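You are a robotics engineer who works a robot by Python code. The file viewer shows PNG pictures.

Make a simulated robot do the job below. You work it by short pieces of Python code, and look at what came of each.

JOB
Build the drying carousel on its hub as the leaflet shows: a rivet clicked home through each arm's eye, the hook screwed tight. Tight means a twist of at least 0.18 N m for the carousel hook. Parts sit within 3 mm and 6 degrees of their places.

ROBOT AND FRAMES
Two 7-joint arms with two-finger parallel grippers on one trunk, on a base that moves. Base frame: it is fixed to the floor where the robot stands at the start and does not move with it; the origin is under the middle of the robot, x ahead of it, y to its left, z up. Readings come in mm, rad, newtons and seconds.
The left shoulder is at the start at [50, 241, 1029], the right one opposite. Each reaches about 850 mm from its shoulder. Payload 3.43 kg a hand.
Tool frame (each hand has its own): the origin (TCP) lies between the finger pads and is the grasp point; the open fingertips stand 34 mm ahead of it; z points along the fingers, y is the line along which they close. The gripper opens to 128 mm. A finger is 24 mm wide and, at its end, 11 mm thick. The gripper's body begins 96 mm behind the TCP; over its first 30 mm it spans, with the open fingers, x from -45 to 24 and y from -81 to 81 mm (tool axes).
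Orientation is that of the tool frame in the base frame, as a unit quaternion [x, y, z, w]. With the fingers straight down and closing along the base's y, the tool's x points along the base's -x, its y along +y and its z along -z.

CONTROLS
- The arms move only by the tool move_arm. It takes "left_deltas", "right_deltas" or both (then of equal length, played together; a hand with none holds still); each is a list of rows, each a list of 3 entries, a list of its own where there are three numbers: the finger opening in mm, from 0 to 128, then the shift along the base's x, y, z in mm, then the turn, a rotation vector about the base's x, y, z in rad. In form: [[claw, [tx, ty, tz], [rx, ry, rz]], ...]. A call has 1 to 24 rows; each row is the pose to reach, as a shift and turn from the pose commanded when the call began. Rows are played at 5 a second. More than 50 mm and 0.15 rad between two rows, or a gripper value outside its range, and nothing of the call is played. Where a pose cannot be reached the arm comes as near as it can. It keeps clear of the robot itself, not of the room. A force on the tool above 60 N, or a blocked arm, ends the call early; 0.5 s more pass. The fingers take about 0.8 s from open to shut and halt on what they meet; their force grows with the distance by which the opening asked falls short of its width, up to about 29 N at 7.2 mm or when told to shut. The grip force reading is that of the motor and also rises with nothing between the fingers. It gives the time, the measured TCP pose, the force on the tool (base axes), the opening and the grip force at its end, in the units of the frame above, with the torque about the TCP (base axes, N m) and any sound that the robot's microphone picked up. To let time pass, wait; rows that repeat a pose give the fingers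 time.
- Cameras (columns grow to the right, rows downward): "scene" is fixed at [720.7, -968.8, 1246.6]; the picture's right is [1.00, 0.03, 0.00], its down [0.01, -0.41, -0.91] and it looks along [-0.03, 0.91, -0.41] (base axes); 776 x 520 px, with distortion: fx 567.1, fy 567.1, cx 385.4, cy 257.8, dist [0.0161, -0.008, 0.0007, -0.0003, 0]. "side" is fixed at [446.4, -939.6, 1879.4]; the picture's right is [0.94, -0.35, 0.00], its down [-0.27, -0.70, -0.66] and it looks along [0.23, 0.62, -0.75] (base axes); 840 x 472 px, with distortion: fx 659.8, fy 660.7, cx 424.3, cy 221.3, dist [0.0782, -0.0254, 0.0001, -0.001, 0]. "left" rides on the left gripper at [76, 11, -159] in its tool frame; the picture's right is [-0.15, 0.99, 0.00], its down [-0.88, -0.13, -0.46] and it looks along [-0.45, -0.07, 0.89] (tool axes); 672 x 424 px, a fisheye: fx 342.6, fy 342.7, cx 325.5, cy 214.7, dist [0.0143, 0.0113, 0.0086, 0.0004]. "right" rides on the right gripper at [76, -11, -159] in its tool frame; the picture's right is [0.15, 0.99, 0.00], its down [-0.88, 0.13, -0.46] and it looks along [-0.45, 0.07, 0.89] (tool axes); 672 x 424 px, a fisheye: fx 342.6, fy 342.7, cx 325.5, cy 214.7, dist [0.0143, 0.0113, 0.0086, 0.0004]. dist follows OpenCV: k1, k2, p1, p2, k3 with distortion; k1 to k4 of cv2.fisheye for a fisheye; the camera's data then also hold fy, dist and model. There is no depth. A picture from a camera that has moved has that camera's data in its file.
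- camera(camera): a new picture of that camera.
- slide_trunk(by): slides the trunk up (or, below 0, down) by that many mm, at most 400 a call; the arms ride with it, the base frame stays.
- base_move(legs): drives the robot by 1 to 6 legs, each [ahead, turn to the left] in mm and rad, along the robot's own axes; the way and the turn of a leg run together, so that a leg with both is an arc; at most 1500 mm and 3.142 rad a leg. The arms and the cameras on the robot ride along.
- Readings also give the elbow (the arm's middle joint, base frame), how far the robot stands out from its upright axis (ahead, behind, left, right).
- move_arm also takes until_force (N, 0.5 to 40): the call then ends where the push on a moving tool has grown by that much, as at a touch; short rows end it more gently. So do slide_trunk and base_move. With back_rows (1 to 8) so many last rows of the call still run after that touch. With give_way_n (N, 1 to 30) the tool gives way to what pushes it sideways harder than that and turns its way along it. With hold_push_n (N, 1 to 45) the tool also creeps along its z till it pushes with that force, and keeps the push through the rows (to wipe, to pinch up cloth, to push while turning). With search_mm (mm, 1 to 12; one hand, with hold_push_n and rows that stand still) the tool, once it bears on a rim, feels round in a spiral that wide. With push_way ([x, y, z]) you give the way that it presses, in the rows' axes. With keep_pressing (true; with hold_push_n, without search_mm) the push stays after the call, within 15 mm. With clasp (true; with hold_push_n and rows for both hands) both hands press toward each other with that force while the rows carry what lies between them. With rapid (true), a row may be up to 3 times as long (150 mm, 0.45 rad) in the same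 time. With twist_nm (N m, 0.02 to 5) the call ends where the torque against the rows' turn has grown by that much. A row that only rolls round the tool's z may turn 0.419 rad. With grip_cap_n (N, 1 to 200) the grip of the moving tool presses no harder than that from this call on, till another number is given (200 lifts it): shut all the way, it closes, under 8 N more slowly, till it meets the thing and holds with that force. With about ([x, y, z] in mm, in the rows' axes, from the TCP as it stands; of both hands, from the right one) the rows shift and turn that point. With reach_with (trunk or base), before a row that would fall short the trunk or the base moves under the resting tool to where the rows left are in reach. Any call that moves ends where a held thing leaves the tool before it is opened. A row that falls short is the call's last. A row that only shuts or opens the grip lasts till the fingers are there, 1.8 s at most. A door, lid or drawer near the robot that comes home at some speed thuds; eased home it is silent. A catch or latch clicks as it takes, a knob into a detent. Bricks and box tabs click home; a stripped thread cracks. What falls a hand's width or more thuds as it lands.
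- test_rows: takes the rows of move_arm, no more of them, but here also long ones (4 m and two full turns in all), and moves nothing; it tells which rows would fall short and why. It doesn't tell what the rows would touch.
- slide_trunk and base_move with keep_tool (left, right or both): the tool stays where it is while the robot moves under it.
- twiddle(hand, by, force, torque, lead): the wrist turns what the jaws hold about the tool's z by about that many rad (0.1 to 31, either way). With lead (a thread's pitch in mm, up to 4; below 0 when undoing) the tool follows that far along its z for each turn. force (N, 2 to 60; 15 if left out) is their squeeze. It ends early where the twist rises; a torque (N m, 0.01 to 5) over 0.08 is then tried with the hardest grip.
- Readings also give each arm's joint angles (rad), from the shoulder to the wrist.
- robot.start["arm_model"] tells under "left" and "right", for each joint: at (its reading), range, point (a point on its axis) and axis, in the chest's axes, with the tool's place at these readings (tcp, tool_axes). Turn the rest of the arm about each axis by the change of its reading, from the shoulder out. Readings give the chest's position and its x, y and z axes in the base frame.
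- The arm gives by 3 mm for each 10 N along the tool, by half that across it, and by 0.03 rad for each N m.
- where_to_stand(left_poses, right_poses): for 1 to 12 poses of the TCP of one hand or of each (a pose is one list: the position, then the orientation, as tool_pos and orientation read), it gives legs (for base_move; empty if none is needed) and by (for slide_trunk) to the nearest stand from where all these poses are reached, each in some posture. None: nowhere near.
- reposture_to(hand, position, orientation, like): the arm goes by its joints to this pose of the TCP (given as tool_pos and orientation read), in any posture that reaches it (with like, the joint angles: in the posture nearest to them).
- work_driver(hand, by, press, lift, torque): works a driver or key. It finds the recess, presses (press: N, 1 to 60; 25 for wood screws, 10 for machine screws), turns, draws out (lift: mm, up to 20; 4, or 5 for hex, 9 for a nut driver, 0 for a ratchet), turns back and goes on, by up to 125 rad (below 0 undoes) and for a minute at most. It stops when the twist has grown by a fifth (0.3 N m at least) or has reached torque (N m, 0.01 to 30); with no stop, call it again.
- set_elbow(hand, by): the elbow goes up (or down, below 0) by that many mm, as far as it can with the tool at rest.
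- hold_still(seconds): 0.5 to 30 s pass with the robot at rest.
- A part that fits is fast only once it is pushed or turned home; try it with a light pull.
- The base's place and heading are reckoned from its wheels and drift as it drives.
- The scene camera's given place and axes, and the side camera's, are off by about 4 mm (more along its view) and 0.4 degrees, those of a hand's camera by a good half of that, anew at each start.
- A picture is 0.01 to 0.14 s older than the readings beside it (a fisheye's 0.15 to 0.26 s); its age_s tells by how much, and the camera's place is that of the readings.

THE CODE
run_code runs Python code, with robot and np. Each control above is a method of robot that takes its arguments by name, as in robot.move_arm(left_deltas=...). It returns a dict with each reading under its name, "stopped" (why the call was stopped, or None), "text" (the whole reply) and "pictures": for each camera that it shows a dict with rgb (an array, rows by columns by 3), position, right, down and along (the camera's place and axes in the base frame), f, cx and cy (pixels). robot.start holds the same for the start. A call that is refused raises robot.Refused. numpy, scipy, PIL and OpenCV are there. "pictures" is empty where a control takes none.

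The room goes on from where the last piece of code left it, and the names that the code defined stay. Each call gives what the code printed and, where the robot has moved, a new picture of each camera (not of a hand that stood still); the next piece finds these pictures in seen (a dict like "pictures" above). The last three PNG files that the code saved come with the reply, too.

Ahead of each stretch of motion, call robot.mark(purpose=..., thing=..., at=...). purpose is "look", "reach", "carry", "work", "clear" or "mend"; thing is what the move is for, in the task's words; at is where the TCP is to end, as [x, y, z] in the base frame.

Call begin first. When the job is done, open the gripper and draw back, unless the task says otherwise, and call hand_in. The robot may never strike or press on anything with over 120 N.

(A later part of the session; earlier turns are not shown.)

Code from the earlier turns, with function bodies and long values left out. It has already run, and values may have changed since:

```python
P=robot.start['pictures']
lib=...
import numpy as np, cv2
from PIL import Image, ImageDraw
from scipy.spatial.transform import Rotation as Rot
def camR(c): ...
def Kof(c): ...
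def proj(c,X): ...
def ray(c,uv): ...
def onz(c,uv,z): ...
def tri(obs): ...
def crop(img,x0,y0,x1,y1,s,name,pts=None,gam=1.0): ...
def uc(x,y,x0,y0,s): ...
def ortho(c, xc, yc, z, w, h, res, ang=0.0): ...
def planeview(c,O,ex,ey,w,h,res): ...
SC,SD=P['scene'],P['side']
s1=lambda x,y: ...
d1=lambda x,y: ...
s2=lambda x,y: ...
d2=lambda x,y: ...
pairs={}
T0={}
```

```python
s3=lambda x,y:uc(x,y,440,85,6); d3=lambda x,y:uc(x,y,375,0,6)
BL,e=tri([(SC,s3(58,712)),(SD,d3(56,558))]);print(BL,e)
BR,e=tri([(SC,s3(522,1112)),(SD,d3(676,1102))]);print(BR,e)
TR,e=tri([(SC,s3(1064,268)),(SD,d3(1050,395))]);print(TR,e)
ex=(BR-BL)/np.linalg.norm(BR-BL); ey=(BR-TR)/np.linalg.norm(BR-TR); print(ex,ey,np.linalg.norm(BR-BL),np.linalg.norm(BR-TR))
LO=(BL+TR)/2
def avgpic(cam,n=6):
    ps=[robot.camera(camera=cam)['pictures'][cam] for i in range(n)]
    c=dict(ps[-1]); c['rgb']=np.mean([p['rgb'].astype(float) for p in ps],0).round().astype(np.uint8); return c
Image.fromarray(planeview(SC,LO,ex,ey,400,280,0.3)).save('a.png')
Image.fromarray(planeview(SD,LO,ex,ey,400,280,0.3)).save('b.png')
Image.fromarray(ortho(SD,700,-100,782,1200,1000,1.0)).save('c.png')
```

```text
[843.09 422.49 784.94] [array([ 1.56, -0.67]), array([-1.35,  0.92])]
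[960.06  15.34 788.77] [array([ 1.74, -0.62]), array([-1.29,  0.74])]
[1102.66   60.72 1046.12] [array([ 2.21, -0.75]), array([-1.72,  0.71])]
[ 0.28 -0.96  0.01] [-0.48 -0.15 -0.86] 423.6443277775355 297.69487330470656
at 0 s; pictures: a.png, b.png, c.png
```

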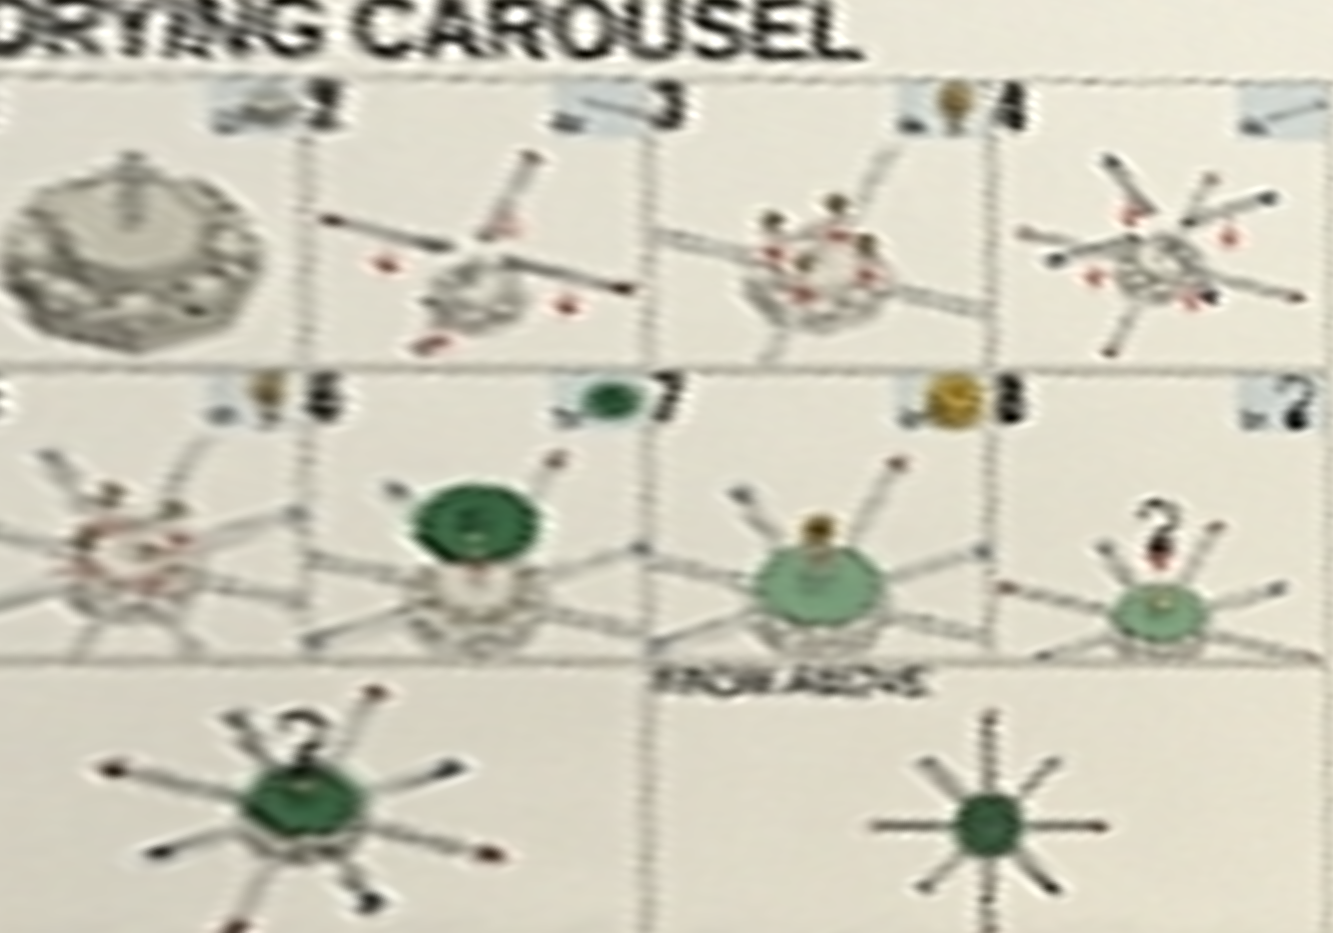

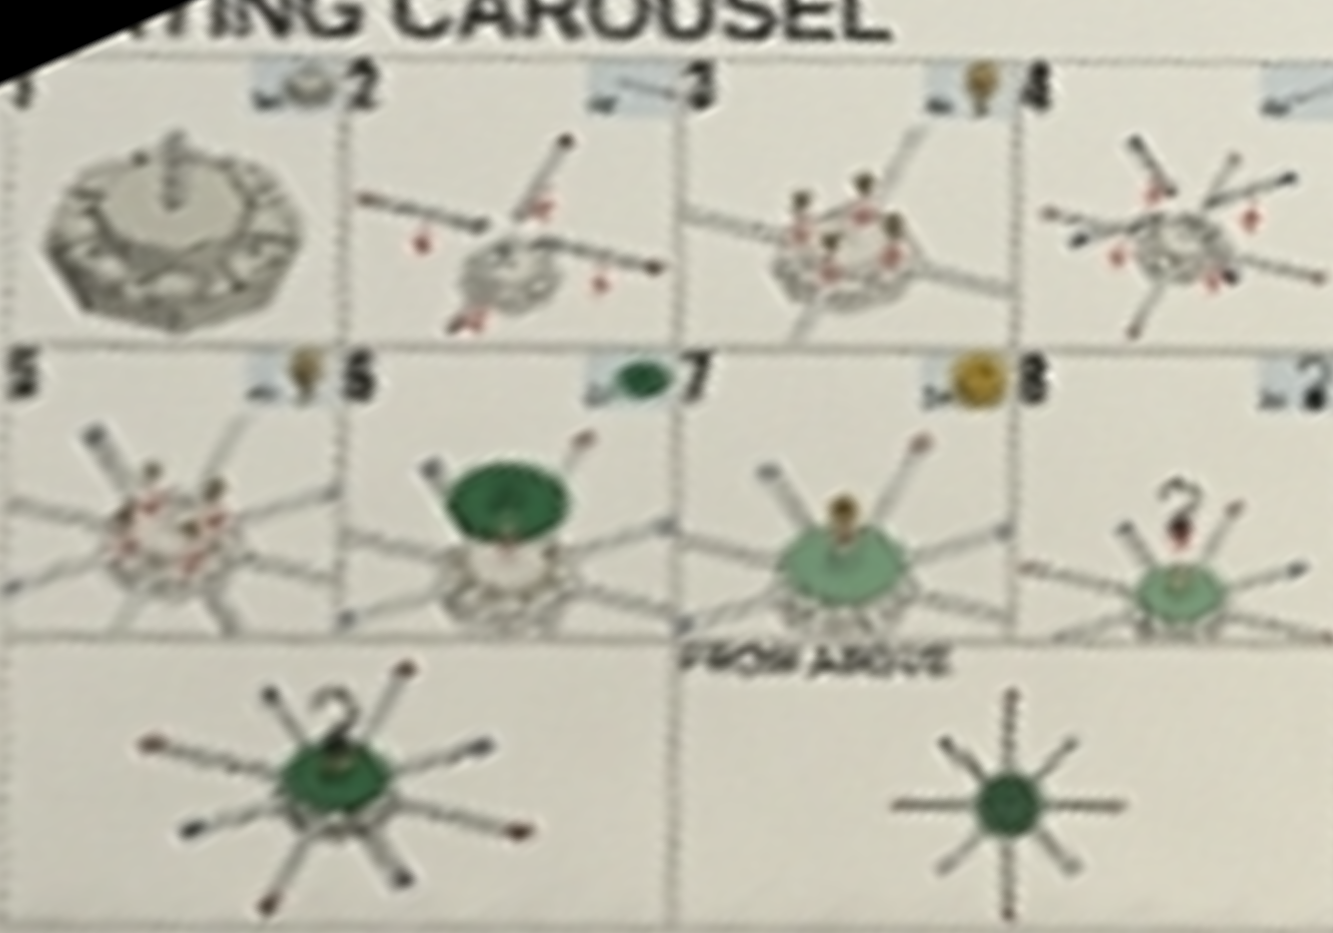

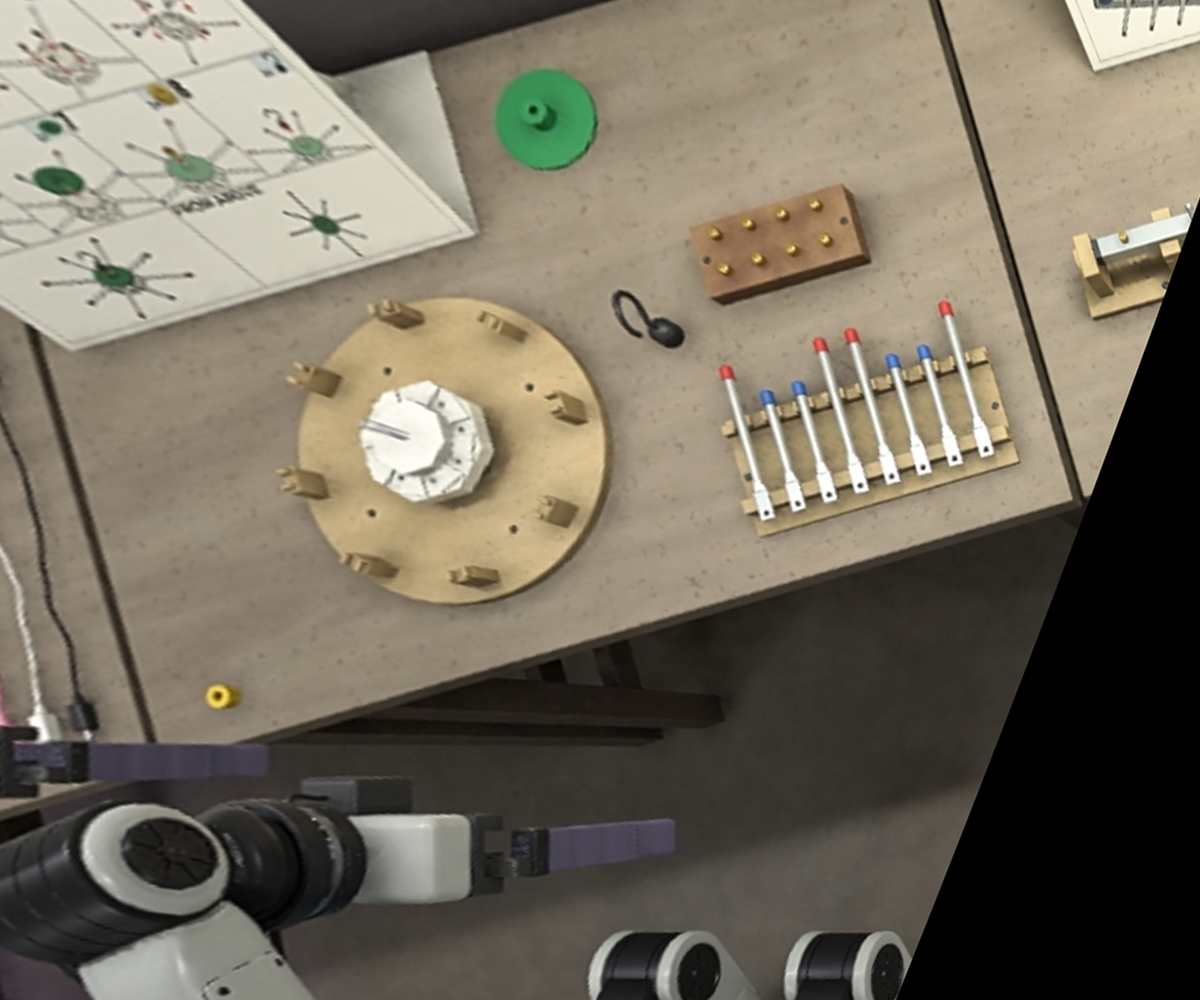

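```python
sp=[(172,332),(217,198),(491,125),(826,142),(1071,240),(1076,390),(782,492),(376,470)]
dp=[(160,565),(116,342),(296,148),(594,100),(858,207),(943,432),(780,640),(452,700)]
sp=[(151,338),(217,198),(491,125),(826,142),(1071,240),(1076,390),(782,492),(376,470)]
for a,b in zip(sp,dp):
    X,e=tri([(SC,s2(*a)),(SD,d2(*b))]); print(X,e,np.degrees(np.arctan2(X[1]-39,X[0]-744)),np.hypot(X[1]-39,X[0]-744))
for b in [(402,373),(425,440),(505,477),(601,459),(652,398)]:
    for z in (822,826):
        X=onz(SD,d2(*b),z); print(z,X,np.degrees(np.arctan2(X[1]-39,X[0]-744)),np.hypot(X[1]-39,X[0]-744))
for uv in [(250,177),(400,360),(490,468)]: print('edge',onz(SD,uv,782))
crop(SC['rgb'],0,0,330,520,2.5,'a.png'); crop(SD['rgb'],0,0,340,472,2.5,'b.png',gam=0.7)
```

```text
[615.92   9.2  821.19] [array([ 0.64, -0.31]), array([-0.46,  0.41])] -166.901310282228 131.5007585751738
[627.43 100.95 826.26] [array([ 1.08, -0.52]), array([-0.83,  0.71])] 152.01316997051867 132.0104101390464
[706.74 167.26 825.57] [array([ 1.53, -0.7 ]), array([-1.22,  0.95])] 106.19927021294251 133.56787911726946
[807.47 154.8  825.73] [array([ 1.41, -0.6 ]), array([-1.12,  0.78])] 61.27477523050324 132.05502757349723
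[871.15  74.59 827.02] [array([ 1.33, -0.53]), array([-1.02,  0.65])] 15.639226898916093 132.03786313096296
[859.74 -28.27 826.38] [array([ 0.96, -0.38]), array([-0.71,  0.46])] -30.167519421428125 133.86742371361512
[780.93 -90.48 825.89] [array([ 1.01, -0.44]), array([-0.72,  0.53])] -74.08050962267026 134.6436810694713
[681.11 -76.66 823.95] [array([ 1.12, -0.53]), array([-0.79,  0.67])] -118.53488507007664 131.64959974442954
822 [711.88  61.21 822.  ] 145.32931500730834 39.05016360774384
826 [710.88  57.43 826.  ] 150.90866155222594 37.90201954593223
822 [709.55  30.71 822.  ] -166.47244567191385 35.4281677008672
826 [708.56  27.04 826.  ] -161.35567862011993 37.40367421124759
822 [727.96   6.78 822.  ] -116.46126112040324 35.995474438957764
826 [726.9   3.2 826. ] -115.5346382259092 39.680219793061966
822 [758.62   3.43 822.  ] -67.66483080726354 38.45937588192501
826 [757.43  -0.14 826.  ] -71.05633685408141 41.382723685057606
822 [782.68  22.68 822.  ] -22.884177804076906 41.980020215309686
826 [781.4   19.04 826.  ] -28.091816881627846 42.39861099146911
edge [455.56 236.77 782.  ]
edge [ 624.02 -342.11  782.  ]
edge [ 697.79 -582.61  782.  ]
at 0 s; pictures: a.png, b.png
```

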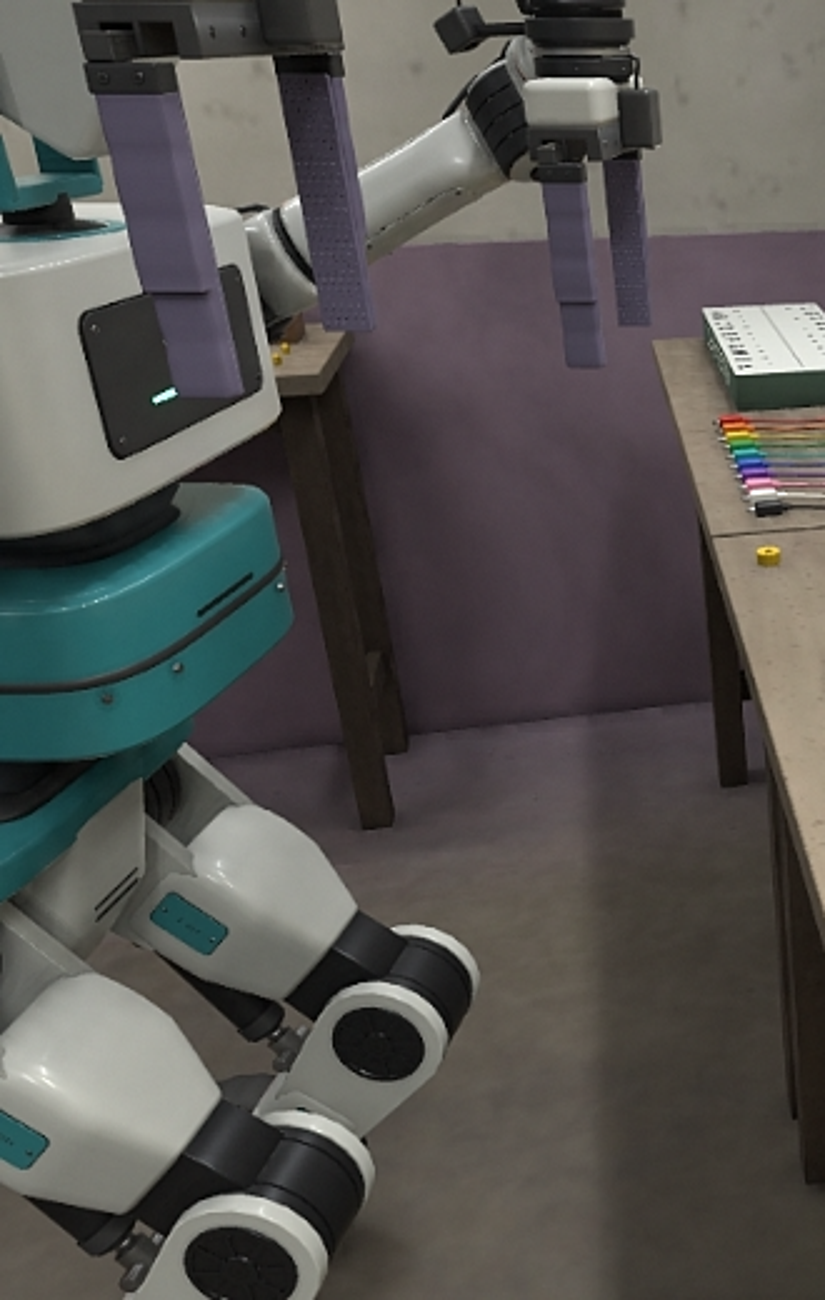

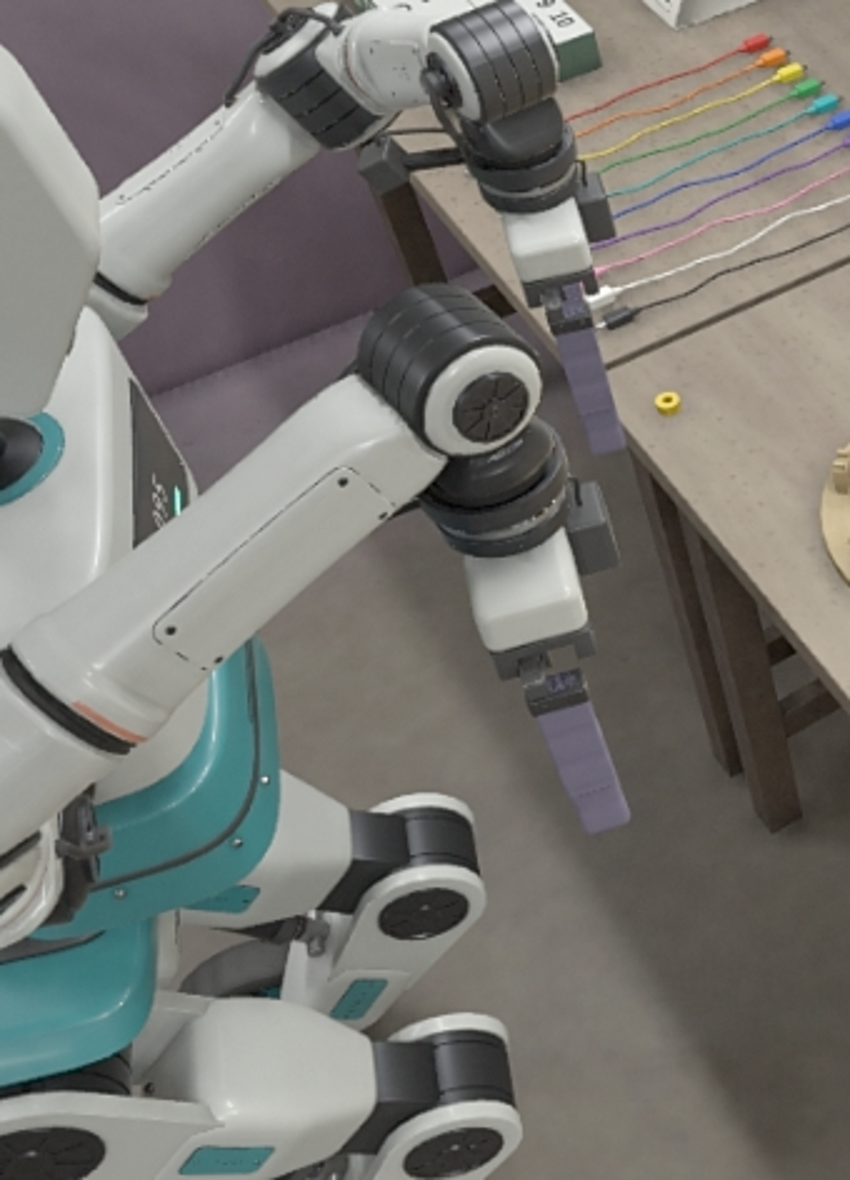

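```python
print('knee',tri([(SC,uc(377,1043,0,0,2.5)),(SD,uc(423,912,0,0,2.5))]))
print('belly screw',tri([(SC,uc(281,586,0,0,2.5)),(SD,uc(265,779,0,0,2.5))]),tri([(SC,uc(178,667,0,0,2.5)),(SD,uc(238,842,0,0,2.5))]),tri([(SC,uc(107,698,0,0,2.5)),(SD,uc(121,893,0,0,2.5))]))
print('belly2',tri([(SC,uc(178,667,0,0,2.5)),(SD,uc(265,779,0,0,2.5))]),tri([(SC,uc(107,698,0,0,2.5)),(SD,uc(238,842,0,0,2.5))]))
print('chest led',tri([(SC,uc(165,397,0,0,2.5)),(SD,uc(179,502,0,0,2.5))]))
print('leg foot',onz(SD,uc(775,830,0,0,2.5),0),onz(SD,uc(730,775,0,0,2.5),0))
crop(P['right']['rgb'],0,0,672,424,2,'a.png',gam=0.55)
crop(P['left']['rgb'],0,0,672,424,2,'b.png',gam=0.55)
```

```text
knee (array([139.21,  80.49, 367.16]), [array([ 1.35, -0.94]), array([-0.8 ,  1.24])])
belly screw (array([181.92, -81.93, 873.28]), [array([-23.4 ,   8.67]), array([ 16.71, -16.96])]) (array([ 132.73, -106.25,  828.49]), [array([-12.4 ,   5.55]), array([ 8.01, -9.7 ])]) (array([ 46.64, -80.72, 786.46]), [array([-18.21,   7.67]), array([ 12.23, -14.33])])
belly2 (array([136.36, -71.17, 824.11]), [array([ 1.33, -0.7 ]), array([-0.82,  1.11])]) (array([ 115.64, -121.46,  824.16]), [array([ 1.53, -0.81]), array([-0.9 ,  1.28])])
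chest led (array([ 134.36,   27.18, 1004.09]), [array([12.3 , -6.36]), array([-8.57, 10.89])])
leg foot [506.94 289.28   0.  ] [471.36 395.06   0.  ]
at 0 s; pictures: a.png, b.png
```

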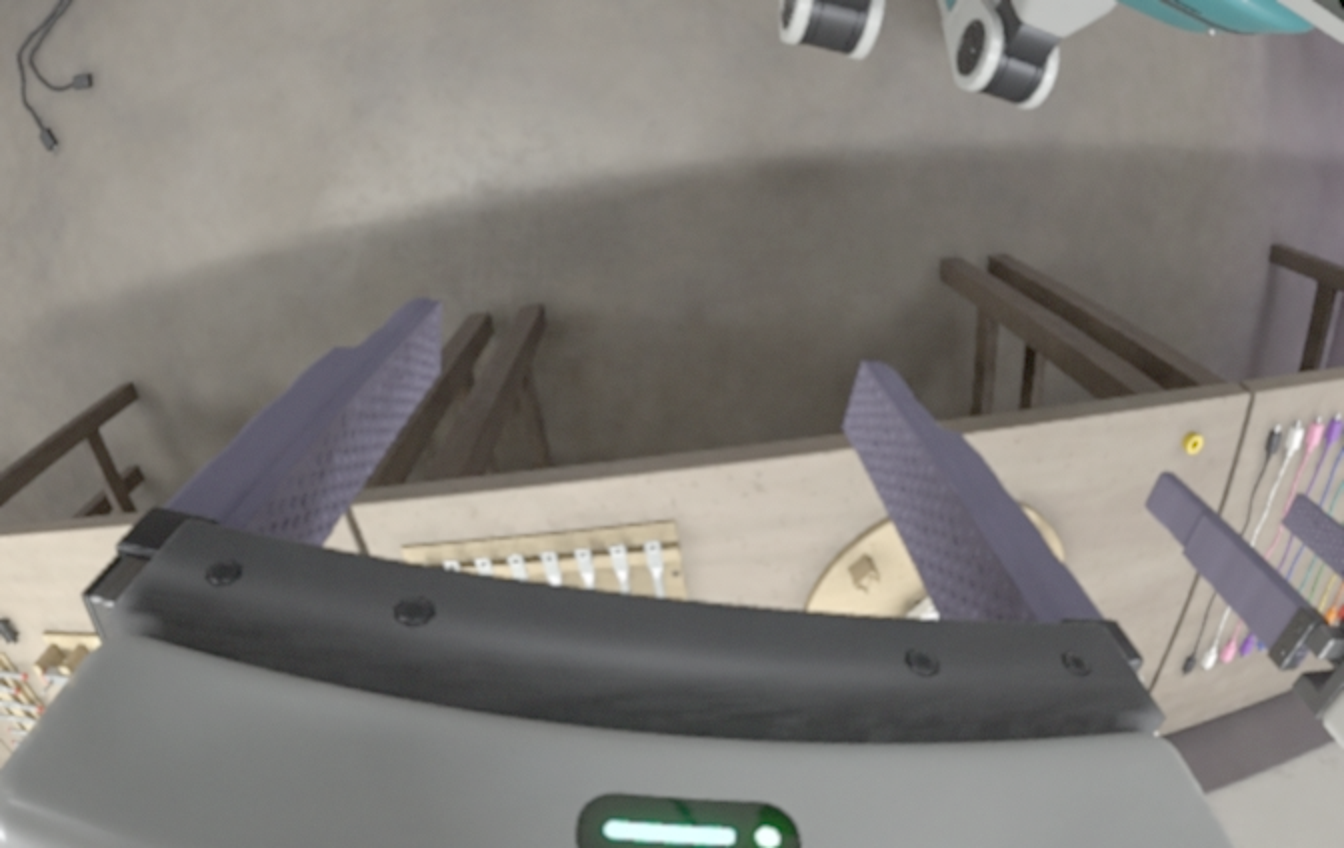

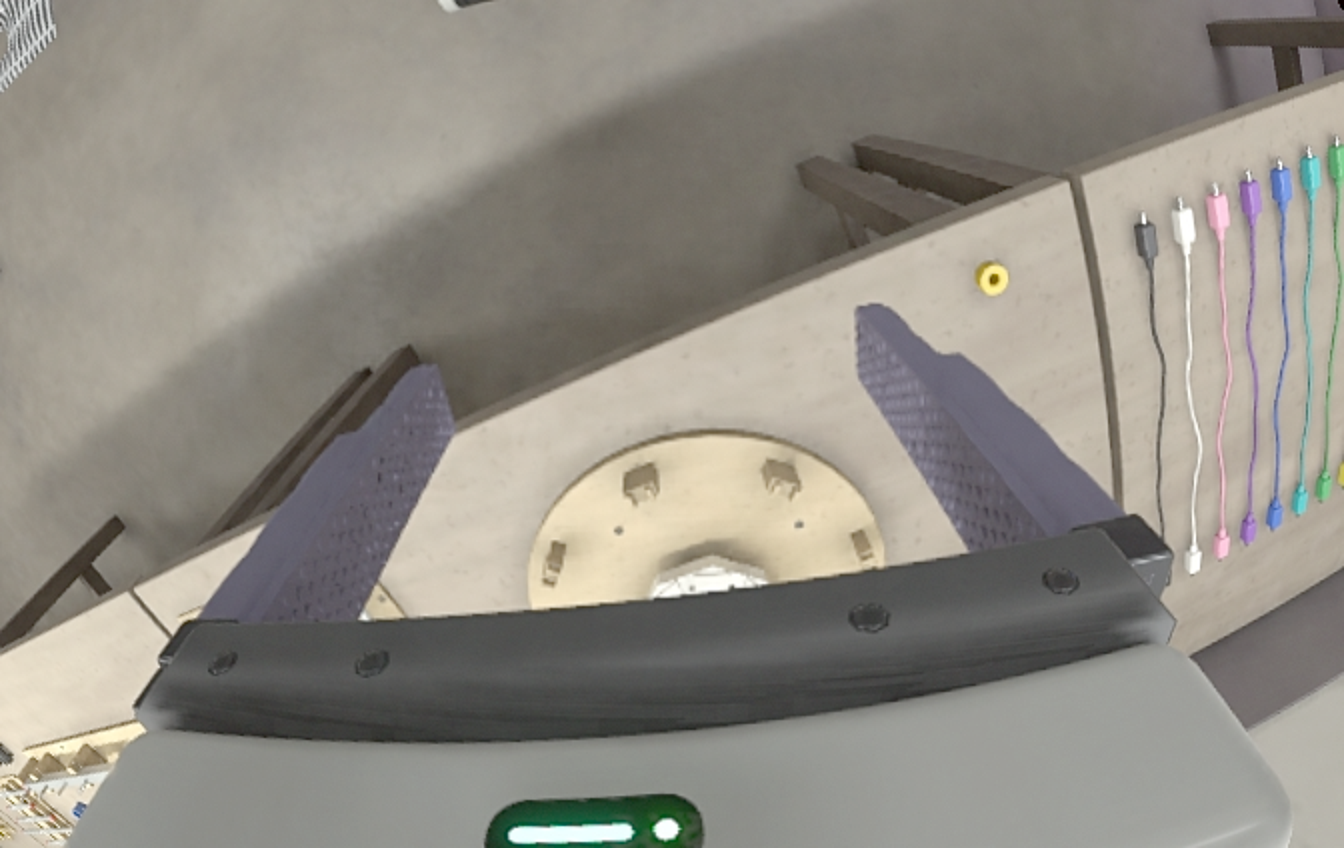

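```python
lib2=r'''
from scipy.optimize import least_squares
AM=robot.start['arm_model']
def fk(hand,q,full=False):
    m=AM[hand]; R=np.eye(3); t=np.zeros(3); pts=[]
    for i in range(7):
        a=np.array(m['axis'][i]); a=a/np.linalg.norm(a); p=np.array(m['point'][i])
        pts.append(R@p+t)
        Ri=Rot.from_rotvec(a*(q[i]-m['at'][i])).as_matrix()
        t=R@(p-Ri@p)+t; R=R@Ri
    pos=R@np.array(m['tcp'])+t; Rt=R@np.array(m['tool_axes']).T
    return (pos,Rt,pts) if full else (pos,Rt)
def Rdown(psi,lean=0.,leandir=0.):
    # tool x heading psi (rad); fingers lean toward heading leandir
    x=np.array([np.cos(psi),np.sin(psi),0]); z=np.array([0,0,-1.]); R=np.stack([x,np.cross(z,x),z],1)
    ax=np.array([np.sin(leandir),-np.cos(leandir),0])
    return Rot.from_rotvec(ax*lean).as_matrix()@R
def ik(hand,pos,R,q0,ez=None,free7=True):
    rg=np.array(AM[hand]['range']).copy()
    if free7: rg[6]=[-7,7]
    def f(q):
        p,Rt,pts=fk(hand,q,True)
        r=list(p-pos)+list(200*Rot.from_matrix(Rt@R.T).as_rotvec())
        r+=list(0.3*(q-q0))
        if ez is not None: r.append(0.02*(pts[3][2]-ez))
        return r
    s=least_squares(f,np.clip(q0,rg[:,0]+1e-3,rg[:,1]-1e-3),bounds=(rg[:,0],rg[:,1]))
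    p,Rt,pts=fk(hand,s.x,True)
    return s.x,np.linalg.norm(p-pos),pts[3]
'''
open('lib2.py','w').write(lib2); exec(lib2)
qR=np.array(robot.start['right_joint angles']); qL=np.array(robot.start['left_joint angles'])
print(fk('right',qR)); 
D=np.radians
U,V=320,-240
def ch(u,v,z): return np.array([u-U,v-V,z-1029.])
for nm,(u,v,z,psi,lean) in dict(r0=(628,-456,828,180,0),r7=(628,-680,828,180,0),r0up=(628,-456,900,180,0),riv=(850,-590,840,45,0),hook=(782,-403,820,0,0),cov=(1020,-344,820,0,20),cov2=(1020,-344,820,0,25),hubtop=(726,-167,940,0,0)).items():
    q,e,el=ik('right',ch(u,v,z),Rdown(D(psi),D(lean),0),qR if psi==180 else np.r_[qR[:6],0],ez=60); print(nm,q,round(e,1),el)
for al in range(-180,180,45):
    u=726+90*np.cos(D(al)); v=-167+90*np.sin(D(al))
    q,e,el=ik('right',ch(u,v,852),Rdown(D(al+180)),np.r_[qR[:6],D(80-(al+180))],ez=60); print(al,q,round(e,1),el)
for psi in (0,90,180,270):
    q,e,el=ik('left',ch(555,121,820),Rdown(D(psi)),qL,ez=60); print('ring',psi,q,round(e,1),el)
```

```text
(array([ 387.31, -328.3 ,  108.67]), array([[-1., -0., -0.],
       [-0.,  1.,  0.],
       [ 0.,  0., -1.]]))
r0 [-1.15  2.1   1.26  2.39 -1.39  1.46 -1.84] 0.0 [ 210.75 -498.89   64.91]
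r7 [ 0.59  1.82 -0.6   2.14 -1.39  1.46 -2.72] 0.0 [  27.5  -544.38   63.43]
r0up [-1.15  2.1   1.54  2.32 -1.19  1.67 -1.84] 0.0 [ 209.98 -497.86   70.61]
riv [-1.15  2.29  1.06  1.39 -1.27  1.44 -0.34] 0.0 [ 253.01 -462.33   79.67]
hook [-1.15  2.54  1.11  1.76 -1.26  1.31  1.03] 0.0 [ 295.78 -402.89   99.6 ]
cov [-1.15  2.57  0.97  1.52 -1.51  0.7   0.93] 82.0 [ 300.32 -396.18   98.98]
cov2 [-1.15  2.57  0.95  1.55 -1.61  0.66  1.01] 78.0 [ 300.33 -396.28   98.8 ]
hubtop [-1.15  2.57  1.51  1.99 -1.21  1.16  1.41] 79.3 [ 297.89 -393.24  109.12]
-180 [-1.15  2.57  1.36  2.24 -1.31  0.98  1.61] 80.3 [ 298.93 -393.58  106.25]
-135 [-1.15  2.57  1.35  2.17 -1.29  1.13  0.75] 48.2 [ 298.98 -393.61  106.09]
-90 [-1.15  2.57  1.3   2.01 -1.28  1.17 -0.21] 41.6 [ 299.26 -393.82  105.12]
-45 [-1.15  2.57  1.25  1.9  -1.29  1.06 -1.11] 64.4 [ 299.49 -394.05  104.24]
0 [-1.15  2.57  1.24  1.9  -1.31  0.89 -1.89] 103.3 [ 299.57 -394.14  103.91]
45 [-1.15  2.57  1.25  1.99 -1.33  0.78 -2.58] 136.0 [ 299.51 -394.06  104.18]
90 [-1.15  2.57  1.28  2.1  -1.34  0.76 -3.24] 142.8 [ 299.35 -393.89  104.82]
135 [-1.15  2.57  1.33  2.2  -1.33  0.83 -3.92] 119.5 [ 299.12 -393.71  105.61]
ring 0 [ 0.91  1.86 -0.86  2.51 -1.4   1.47 -5.58] 2.0 [ -0.96 542.45  56.39]
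ring 90 [ 0.9   1.86 -0.86  2.51 -1.4   1.47 -4.01] 2.0 [ -0.96 542.41  56.59]
ring 180 [ 0.9   1.86 -0.86  2.51 -1.4   1.46 -2.44] 2.0 [ -0.93 542.38  56.8 ]
ring 270 [ 0.9   1.87 -0.86  2.51 -1.4   1.46 -0.87] 2.0 [ -0.94 542.34  57.  ]
at 0 s; pictures: none, as the robot has not moved
```

```python
qB=np.array([1.9,0.7,-1.7,1.8,-1.3,1.5,0])
for U,V in [(320,-240),(320,-200)]:
  print(U,V)
  for nm,(u,v,z,psi,lean) in dict(r0=(628,-456,828,180,0),r3=(628,-552,828,180,0),r7=(628,-680,828,180,0),r7b=(628,-680,828,0,0),r0up=(628,-456,900,180,0),riv=(850,-590,840,45,0),hook=(782,-403,820,0,0),cov=(1020,-344,820,0,15),cov2=(1020,-344,820,0,22),hubtop=(726,-167,940,0,0),hubcov=(726,-167,880,0,22)).items():
    q,e,el=ik('right',ch(u,v,z),Rdown(D(psi),D(lean),0),np.r_[qB[:6],D(50-psi)],ez=90); print(nm,q,round(e,1),el)
  for al in range(-180,180,45):
    u=726+90*np.cos(D(al)); v=-167+90*np.sin(D(al))
    q,e,el=ik('right',ch(u,v,852),Rdown(D(al+180)),np.r_[qB[:6],D(80-(al+180))],ez=60); print(al,q,round(e,1),el)
  q,e,el=ik('left',ch(555,121,820),Rdown(D(-90)),np.r_[qB[:6],0],ez=90); print('ring',q,round(e,1),el)
```

```text
320 -240
r0 [ 2.14  1.01 -2.04  2.39 -1.35  1.37 -1.85] 0.0 [ 206.96 -493.88   89.3 ]
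r3 [ 2.62  1.3  -2.57  2.36 -1.38  1.43 -2.22] 0.0 [ 111.84 -536.45   73.84]
r7 [ 0.44  1.89 -0.5   2.14 -1.35  1.38 -2.74] 0.0 [  28.72 -538.74   86.41]
r7b [ 0.44  1.89 -0.5   2.14 -1.35  1.38  0.41] 0.0 [  28.64 -538.73   86.41]
r0up [ 2.12  1.03 -1.75  2.32 -1.16  1.6  -1.87] 0.0 [ 201.93 -496.76   89.78]
riv [ 2.03  0.83 -2.16  1.39 -1.22  1.41 -0.35] 0.0 [ 252.89 -458.95   88.8 ]
hook [ 1.95  0.62 -1.98  1.76 -1.3   1.34  1.04] 0.0 [ 297.17 -406.65   89.49]
cov [ 1.78 -0.12 -2.57  0.42 -0.64  1.17  0.37] 0.1 [ 353.29 -193.9    47.87]
cov2 [ 1.89  0.01 -2.45  0.79 -0.91  0.94  0.59] 0.0 [ 348.86 -230.08   84.07]
hubtop [ 1.86 -0.02 -1.44  1.37 -1.31  1.74  1.43] 0.0 [ 346.08 -216.28   90.71]
hubcov [ 1.87  0.01 -1.61  1.77 -1.66  1.55  1.75] 0.0 [ 346.85 -225.61   90.28]
-180 [ 1.77  0.01 -1.55  1.78 -1.38  1.55  1.76] 0.0 [ 354.33 -225.28   60.36]
-135 [ 1.77  0.23 -1.57  1.89 -1.37  1.55  0.88] 0.0 [ 350.59 -291.26   60.33]
-90 [ 1.77  0.29 -1.62  1.74 -1.38  1.55 -0.13] 0.0 [ 346.46 -311.73   60.27]
-45 [ 1.77  0.15 -1.65  1.4  -1.37  1.55 -1.12] 0.0 [ 353.58 -267.97   60.2 ]
0 [ 1.78 -0.1  -1.69  1.04 -1.32  1.55 -2.01] 0.0 [ 350.5  -190.07   60.05]
45 [ 1.79 -0.29 -1.71  0.89 -1.28  1.55 -2.76] 0.0 [ 334.63 -131.99   59.93]
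90 [ 1.78 -0.31 -1.64  1.09 -1.33  1.55 -3.32] 0.0 [ 333.31 -128.76   60.21]
135 [ 1.77 -0.19 -1.57  1.46 -1.37  1.55 -3.85] 0.0 [ 344.84 -164.05   60.35]
ring [ 0.68  1.94 -0.69  2.51 -1.37  1.36 -0.89] 2.0 [ -0.6  535.1   87.13]
320 -200
r0 [ 2.31  1.13 -2.24  2.39 -1.36  1.38 -2.01] 0.0 [ 165.82 -515.38   88.7 ]
r3 [ 2.67  1.49 -2.57  2.31 -1.45  1.6  -2.36] 0.0 [  81.43 -549.16   24.81]
r7 [ 0.54  1.91 -0.63  2.04 -1.34  1.38 -2.88] 0.0 [  17.43 -537.77   86.22]
r7b [ 0.54  1.91 -0.63  2.04 -1.34  1.38  0.26] 0.0 [  17.37 -537.76   86.22]
r0up [ 2.3   1.16 -1.94  2.32 -1.16  1.6  -2.02] 0.0 [ 160.64 -517.41   88.99]
riv [ 2.06  0.87 -2.21  1.33 -1.21  1.41 -0.46] 0.0 [ 242.65 -468.14   88.57]
hook [ 1.98  0.72 -2.02  1.78 -1.3   1.34  0.96] 0.0 [ 277.84 -432.42   89.39]
cov [ 1.84 -0.01 -2.57  0.56 -0.65  1.11  0.34] 0.0 [ 353.28 -225.82   65.54]
cov2 [ 1.9   0.13 -2.38  0.87 -1.01  0.94  0.58] 0.0 [ 347.52 -266.18   85.79]
hubtop [ 1.86  0.11 -1.45  1.51 -1.29  1.74  1.43] 0.0 [ 346.74 -256.41   90.67]
hubcov [ 1.87  0.14 -1.61  1.89 -1.67  1.55  1.75] 0.0 [ 346.24 -265.67   90.25]
-180 [ 1.77  0.14 -1.55  1.9  -1.37  1.55  1.76] 0.0 [ 353.77 -265.35   60.36]
-135 [ 1.78  0.36 -1.58  1.99 -1.37  1.55  0.85] 0.0 [ 341.07 -331.37   60.32]
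-90 [ 1.78  0.42 -1.63  1.82 -1.38  1.55 -0.17] 0.0 [ 334.96 -349.17   60.25]
-45 [ 1.78  0.27 -1.66  1.5  -1.37  1.55 -1.14] 0.0 [ 347.88 -305.52   60.2 ]
0 [ 1.77  0.04 -1.68  1.2  -1.35  1.55 -2.  ] 0.0 [ 354.66 -232.33   60.12]
45 [ 1.78 -0.14 -1.67  1.09 -1.33  1.55 -2.71] 0.0 [ 348.27 -178.42   60.12]
90 [ 1.77 -0.16 -1.62  1.28 -1.36  1.55 -3.27] 0.0 [ 346.77 -171.78   60.26]
135 [ 1.77 -0.06 -1.57  1.62 -1.38  1.55 -3.83] 0.0 [ 352.46 -203.89   60.35]
ring [ 0.24  1.87 -0.22  2.51 -1.32  1.37 -0.73] 9.9 [ 48.87 539.06  88.34]
at 0 s; pictures: none, as the robot has not moved
```

```python
U,V=320,-240
for dz in (100,150):
  def ch(u,v,z): return np.array([u-U,v-V,z-1029.-dz])
  print(dz)
  q0=np.array([1.0,0.9,-1.0,1.8,-1.3,1.5,0])
  for nm,(u,v,z,psi,lean) in dict(r0=(628,-456,828,180,0),r3=(628,-552,828,180,0),r7=(628,-680,828,180,0),r7up=(628,-680,880,180,0),r0up=(628,-456,900,180,0),riv=(850,-590,840,45,0),hook=(782,-403,820,0,0),cov=(1020,-344,820,0,15),cov2=(1020,-344,820,0,22),hubtop=(726,-167,940,0,0),hubcov=(726,-167,880,0,22),a45=(790,-103,852,225,0),a90=(726,-77,852,90,0)).items():
    q,e,el=ik('right',ch(u,v,z),Rdown(D(psi),D(lean),0),np.r_[q0[:6],D(50-psi)],ez=-dz+10); print(nm,q,round(e,1),el)
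  q,e,el=ik('left',ch(555,121,820),Rdown(D(-90)),np.r_[q0[:6],0],ez=-dz+10); print('ring',q,round(e,1),el)
th=D(16.1); tu=np.array([np.cos(th),np.sin(th)]); tv=np.array([-np.sin(th),np.cos(th)])
goal=U*tu+V*tv; print(goal)
def drive(legs):
    x=np.zeros(2);h=0;out=[]
    for L,a in legs:
        for k in range(20):
            h+=a/40; x=x+L/20*np.array([np.cos(h),np.sin(h)]); h+=a/40; out.append((*x,h))
    return np.array(out)
def res(p):
    o=drive([[p[0],p[2]],[p[1],th-p[2]]]); return [*(o[-1,:2]-goal),(p[0]/abs(p[2])-p[1]/abs(th-p[2]))*0.1]
s=least_squares(res,[200,250,-0.8]); legs=[[s.x[0],s.x[2]],[s.x[1],th-s.x[2]]]; print(legs)
o=drive(legs)
for x,y,h in o[::4].tolist()+[o[-1].tolist()]:
    R2=np.array([[np.cos(h),-np.sin(h)],[np.sin(h),np.cos(h)]])
    pts=np.array([[145,90],[145,-90],[110,140],[110,-140],[280,250],[280,-250]])@R2.T+[x,y]
    print(round(x),round(y),round(h,2),(pts@tu).round(),(pts[4:]@tv).round())
```

```text
100
r0 [ 1.    1.03 -1.21  2.37 -1.87  1.67 -1.87] 0.0 [ 202.42 -496.35  -90.14]
r3 [ 0.4   1.27 -0.56  2.34 -1.87  1.67 -2.25] 0.0 [ 106.18 -533.58  -88.36]
r7 [ 2.45  1.79 -2.57  2.12 -1.78  1.55 -2.71] 0.0 [  26.9  -546.22  -53.64]
r7up [ 2.68  1.85 -2.57  2.15 -1.73  1.79 -2.72] 0.0 [  31.88 -542.32  -73.78]
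r0up [ 1.02  0.96 -0.94  2.4  -1.66  1.9  -1.82] 0.0 [ 218.48 -486.26  -89.57]
riv [ 1.11  0.83 -1.    1.39 -1.91  1.71 -0.35] 0.0 [ 252.27 -459.39  -89.13]
hook [ 1.2   0.64 -1.31  1.73 -1.86  1.65  1.04] 0.0 [ 293.59 -411.57  -90.07]
cov [ 1.33 -0.15 -0.67  0.27 -2.61  1.3   0.32] 0.1 [ 349.73 -183.98  -58.38]
cov2 [ 1.26  0.08 -1.12  0.72 -2.3   1.27  0.59] 0.0 [ 347.93 -248.62  -87.69]
hubtop [ 1.3  -0.09 -1.11  1.48 -1.91  2.01  1.43] 0.0 [ 348.45 -196.38  -73.72]
hubcov [ 1.27 -0.   -1.41  1.79 -2.23  1.83  1.64] 0.0 [ 346.66 -220.33  -89.82]
a45 [ 1.23 -0.34 -1.14  0.9  -2.17  1.77 -2.82] 0.0 [ 322.63 -120.84  -87.86]
a90 [ 1.24 -0.33 -1.29  1.11 -2.04  1.76 -0.22] 0.0 [ 322.71 -121.9   -89.05]
ring [ 2.35  1.94 -2.57  2.49 -1.92  1.63 -0.89] 0.0 [-10.38 534.45 -82.99]
150
r0 [ 0.7   0.97 -1.06  2.31 -2.08  1.68 -1.96] 0.0 [ 179.49 -486.68 -139.4 ]
r3 [ 0.15  1.12 -0.42  2.28 -2.07  1.68 -2.33] 0.0 [  88.9  -516.52 -138.34]
r7 [ 2.2   1.67 -2.57  2.07 -1.81  1.28 -2.68] 0.1 [  42.83 -550.58  -26.  ]
r7up [ 2.46  1.79 -2.57  2.13 -1.78  1.56 -2.72] 0.1 [  26.6  -545.97  -54.89]
r0up [ 0.74  0.91 -0.84  2.38 -1.89  1.92 -1.91] 0.0 [ 195.53 -477.72 -139.08]
riv [ 0.9   0.74 -0.78  1.34 -2.11  1.72 -0.42] 0.0 [ 245.13 -439.62 -137.93]
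hook [ 0.99  0.6  -1.18  1.68 -2.03  1.66  0.97] 0.0 [ 277.61 -400.01 -139.46]
cov [ 1.33 -0.16 -1.34  0.13 -1.95  1.11  0.32] 3.5 [ 345.58 -172.79  -66.88]
cov2 [ 1.09 -0.05 -0.67  0.6  -2.74  1.24  0.43] 0.0 [ 331.18 -212.09 -128.87]
hubtop [ 1.14 -0.1  -1.09  1.49 -2.09  2.01  1.36] 0.0 [ 332.27 -193.73 -120.78]
hubcov [ 1.09  0.   -1.41  1.76 -2.42  1.82  1.57] 0.0 [ 326.86 -221.67 -139.56]
a45 [ 1.04 -0.4  -0.95  0.85 -2.5   1.76 -2.94] 0.0 [ 296.25 -104.98 -131.7 ]
a90 [ 1.04 -0.36 -1.18  1.06 -2.3   1.77 -0.32] 0.0 [ 297.49 -113.5  -137.75]
ring [ 2.06  1.76 -2.57  2.42 -2.03  1.31 -0.8 ] 0.1 [ 15.34 547.7  -37.23]
[ 374.   -141.85]
[[np.float64(181.1841604306648), np.float64(-0.8831369954147111)], [np.float64(238.8336403088319), np.float64(1.1641350049857981)]]
9 0 -0.04 [175. 117. 158.  68. 354. 194.] [ 145. -329.]
45 -5 -0.22 [212. 126. 206.  71. 408. 167.] [  67. -371.]
79 -16 -0.4 [241. 128. 245.  70. 447. 133.] [ -18. -408.]
111 -33 -0.57 [261. 125. 276.  64. 470.  93.] [-110. -438.]
140 -55 -0.75 [271. 116. 296.  56. 477.  48.] [-204. -460.]
166 -84 -0.82 [282. 121. 311.  61. 486.  39.] [-265. -489.]
203 -115 -0.59 [325. 187. 341. 126. 534. 151.] [-221. -542.]
245 -137 -0.36 [367. 260. 369. 202. 571. 273.] [-166. -567.]
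291 -148 -0.13 [407. 336. 395. 284. 595. 397.] [-105. -564.]
339 -149 0.11 [443. 412. 417. 368. 604. 517.] [ -39. -532.]
374 -142 0.28 [465. 465. 430. 430. 600. 600.] [  10. -490.]
at 0 s; pictures: none, as the robot has not moved
```

```python
U,V=320,-225
goal=U*tu+V*tv
s=least_squares(res,[200,250,-0.8]); legs=[[float(s.x[0]),float(s.x[2])],[float(s.x[1]),float(th-s.x[2])]]; print(legs)
robot.mark(purpose="reach",thing="long arm (stand at the table)",at=[float(goal[0]+387*tu[0]-329*tv[0]),float(goal[1]+387*tu[1]-329*tv[1]),1138.0])
r=robot.base_move(legs=legs)
print(r['text'])
```

```text
[[174.5504115368386, -0.8230848113118095], [234.141255077608, 1.1040828208828966]]
time_s: 5.4
left_tool_pos: [783.3, 21.6, 1067.2]
left_orientation: [-0.135, 0.991, 0.0, 0.0]
left_wrist_force: [-0.2, 0.7, -0.7]
left_torque: [0.0, 0.0, 0.0]
left_grip_width: 128.0
left_gripper_force: 0.1
left_joint angles: [2.03, 0.176, -1.318, 1.237, -1.215, 2.011, -1.941]
left_elbow: [610.3, 227.6, 1170.1]
right_tool_pos: [828.4, -340.6, 1137.9]
right_orientation: [-0.135, 0.991, 0.0, 0.0]
right_wrist_force: [-0.6, -0.2, 0.0]
right_torque: [-0.01, -0.01, 0.01]
right_grip_width: 128.0
right_gripper_force: 0.1
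right_joint angles: [-0.237, 2.461, 0.661, 1.414, -0.719, 1.883, -2.74]
right_elbow: [602.1, -506.5, 1267.1]
trunk travel left (down, up): [-200.0, 201.0]
robot x, y, heading: [371.3, -125.7, 0.269]
stands out: [484.0, 280.0, 345.0, 499.0]
chest position: [367.5, -127.8, 1028.8]
chest axes: [[0.9638, 0.2666, 0.0003], [-0.2666, 0.9638, 0.0002], [-0.0003, -0.0002, 1.0]]
at 5 s; pictures: scene, right, left, side
```

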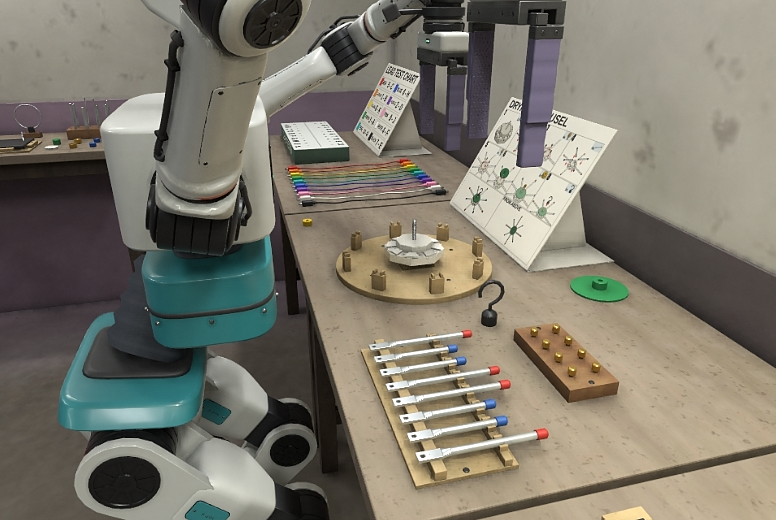

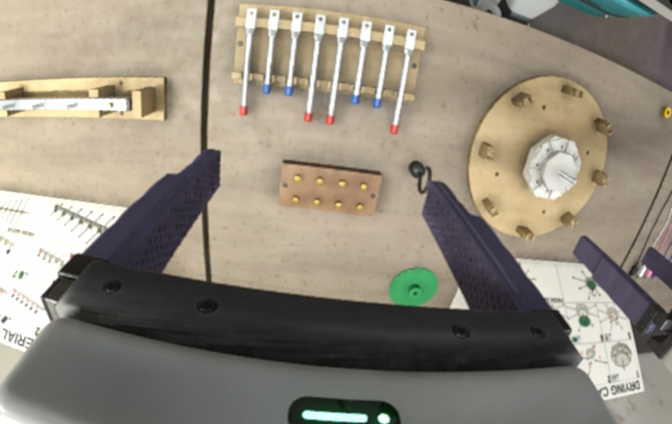

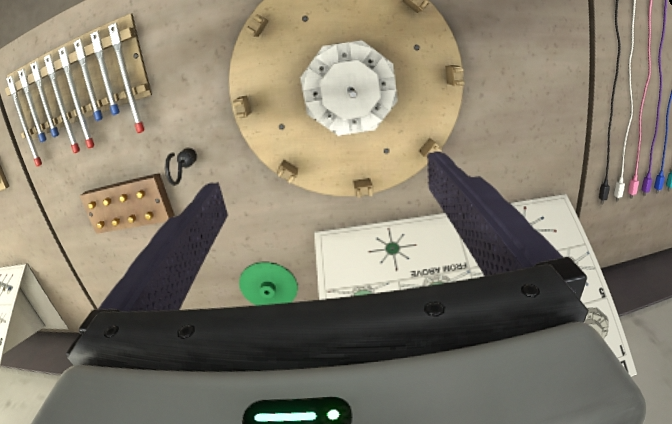

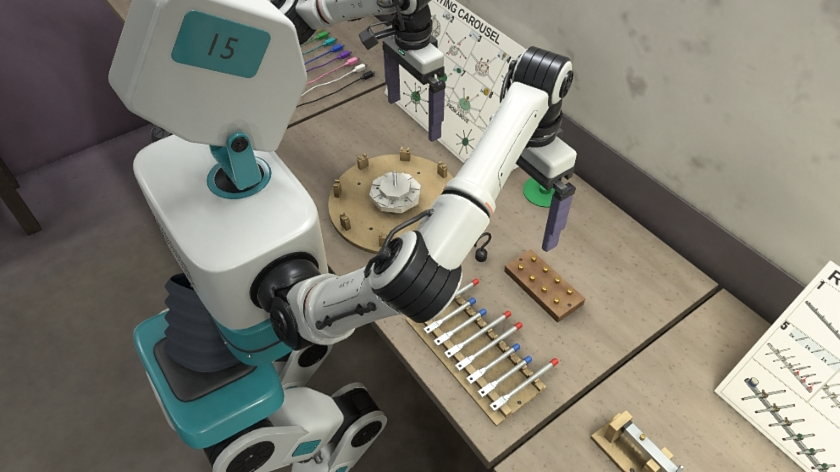

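```python
S1=dict(seen); r1=r
for k in ('left','right'): print({a:b for a,b in S1[k].items() if a!='rgb'})
crop(S1['left']['rgb'],290,30,410,145,9,'a.png',gam=1.5)
crop(S1['right']['rgb'],225,0,445,225,5,'b.png')
crop(S1['left']['rgb'],0,0,300,310,4,'c.png')
print([k for k in r.keys()])
```

```text
{'position': array([ 705.8,   11.5, 1227. ]), 'right': array([-0.12,  0.99, -0.  ]), 'down': array([0.88, 0.11, 0.46]), 'along': array([ 0.45,  0.06, -0.89]), 'f': 342.6, 'cx': 325.5, 'cy': 214.7, 'fy': 342.7, 'dist': array([0.01, 0.01, 0.01, 0.  ]), 'model': 'fisheye', 'age_s': 0.163}
{'position': array([ 758.7, -372.3, 1296.2]), 'right': array([-0.41,  0.91, -0.  ]), 'down': array([0.81, 0.36, 0.46]), 'along': array([ 0.42,  0.19, -0.89]), 'f': 342.6, 'cx': 325.5, 'cy': 214.7, 'fy': 342.7, 'dist': array([0.01, 0.01, 0.01, 0.  ]), 'model': 'fisheye', 'age_s': 0.176}
['stopped', 'text', 'time_s', 'left_tool_pos', 'left_orientation', 'left_wrist_force', 'left_torque', 'left_grip_width', 'left_gripper_force', 'left_joint angles', 'left_elbow', 'right_tool_pos', 'right_orientation', 'right_wrist_force', 'right_torque', 'right_grip_width', 'right_gripper_force', 'right_joint angles', 'right_elbow', 'trunk travel left (down, up)', 'robot x, y, heading', 'stands out', 'chest position', 'chest axes', 'pictures']
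at 5 s; pictures: a.png, b.png, c.png
```

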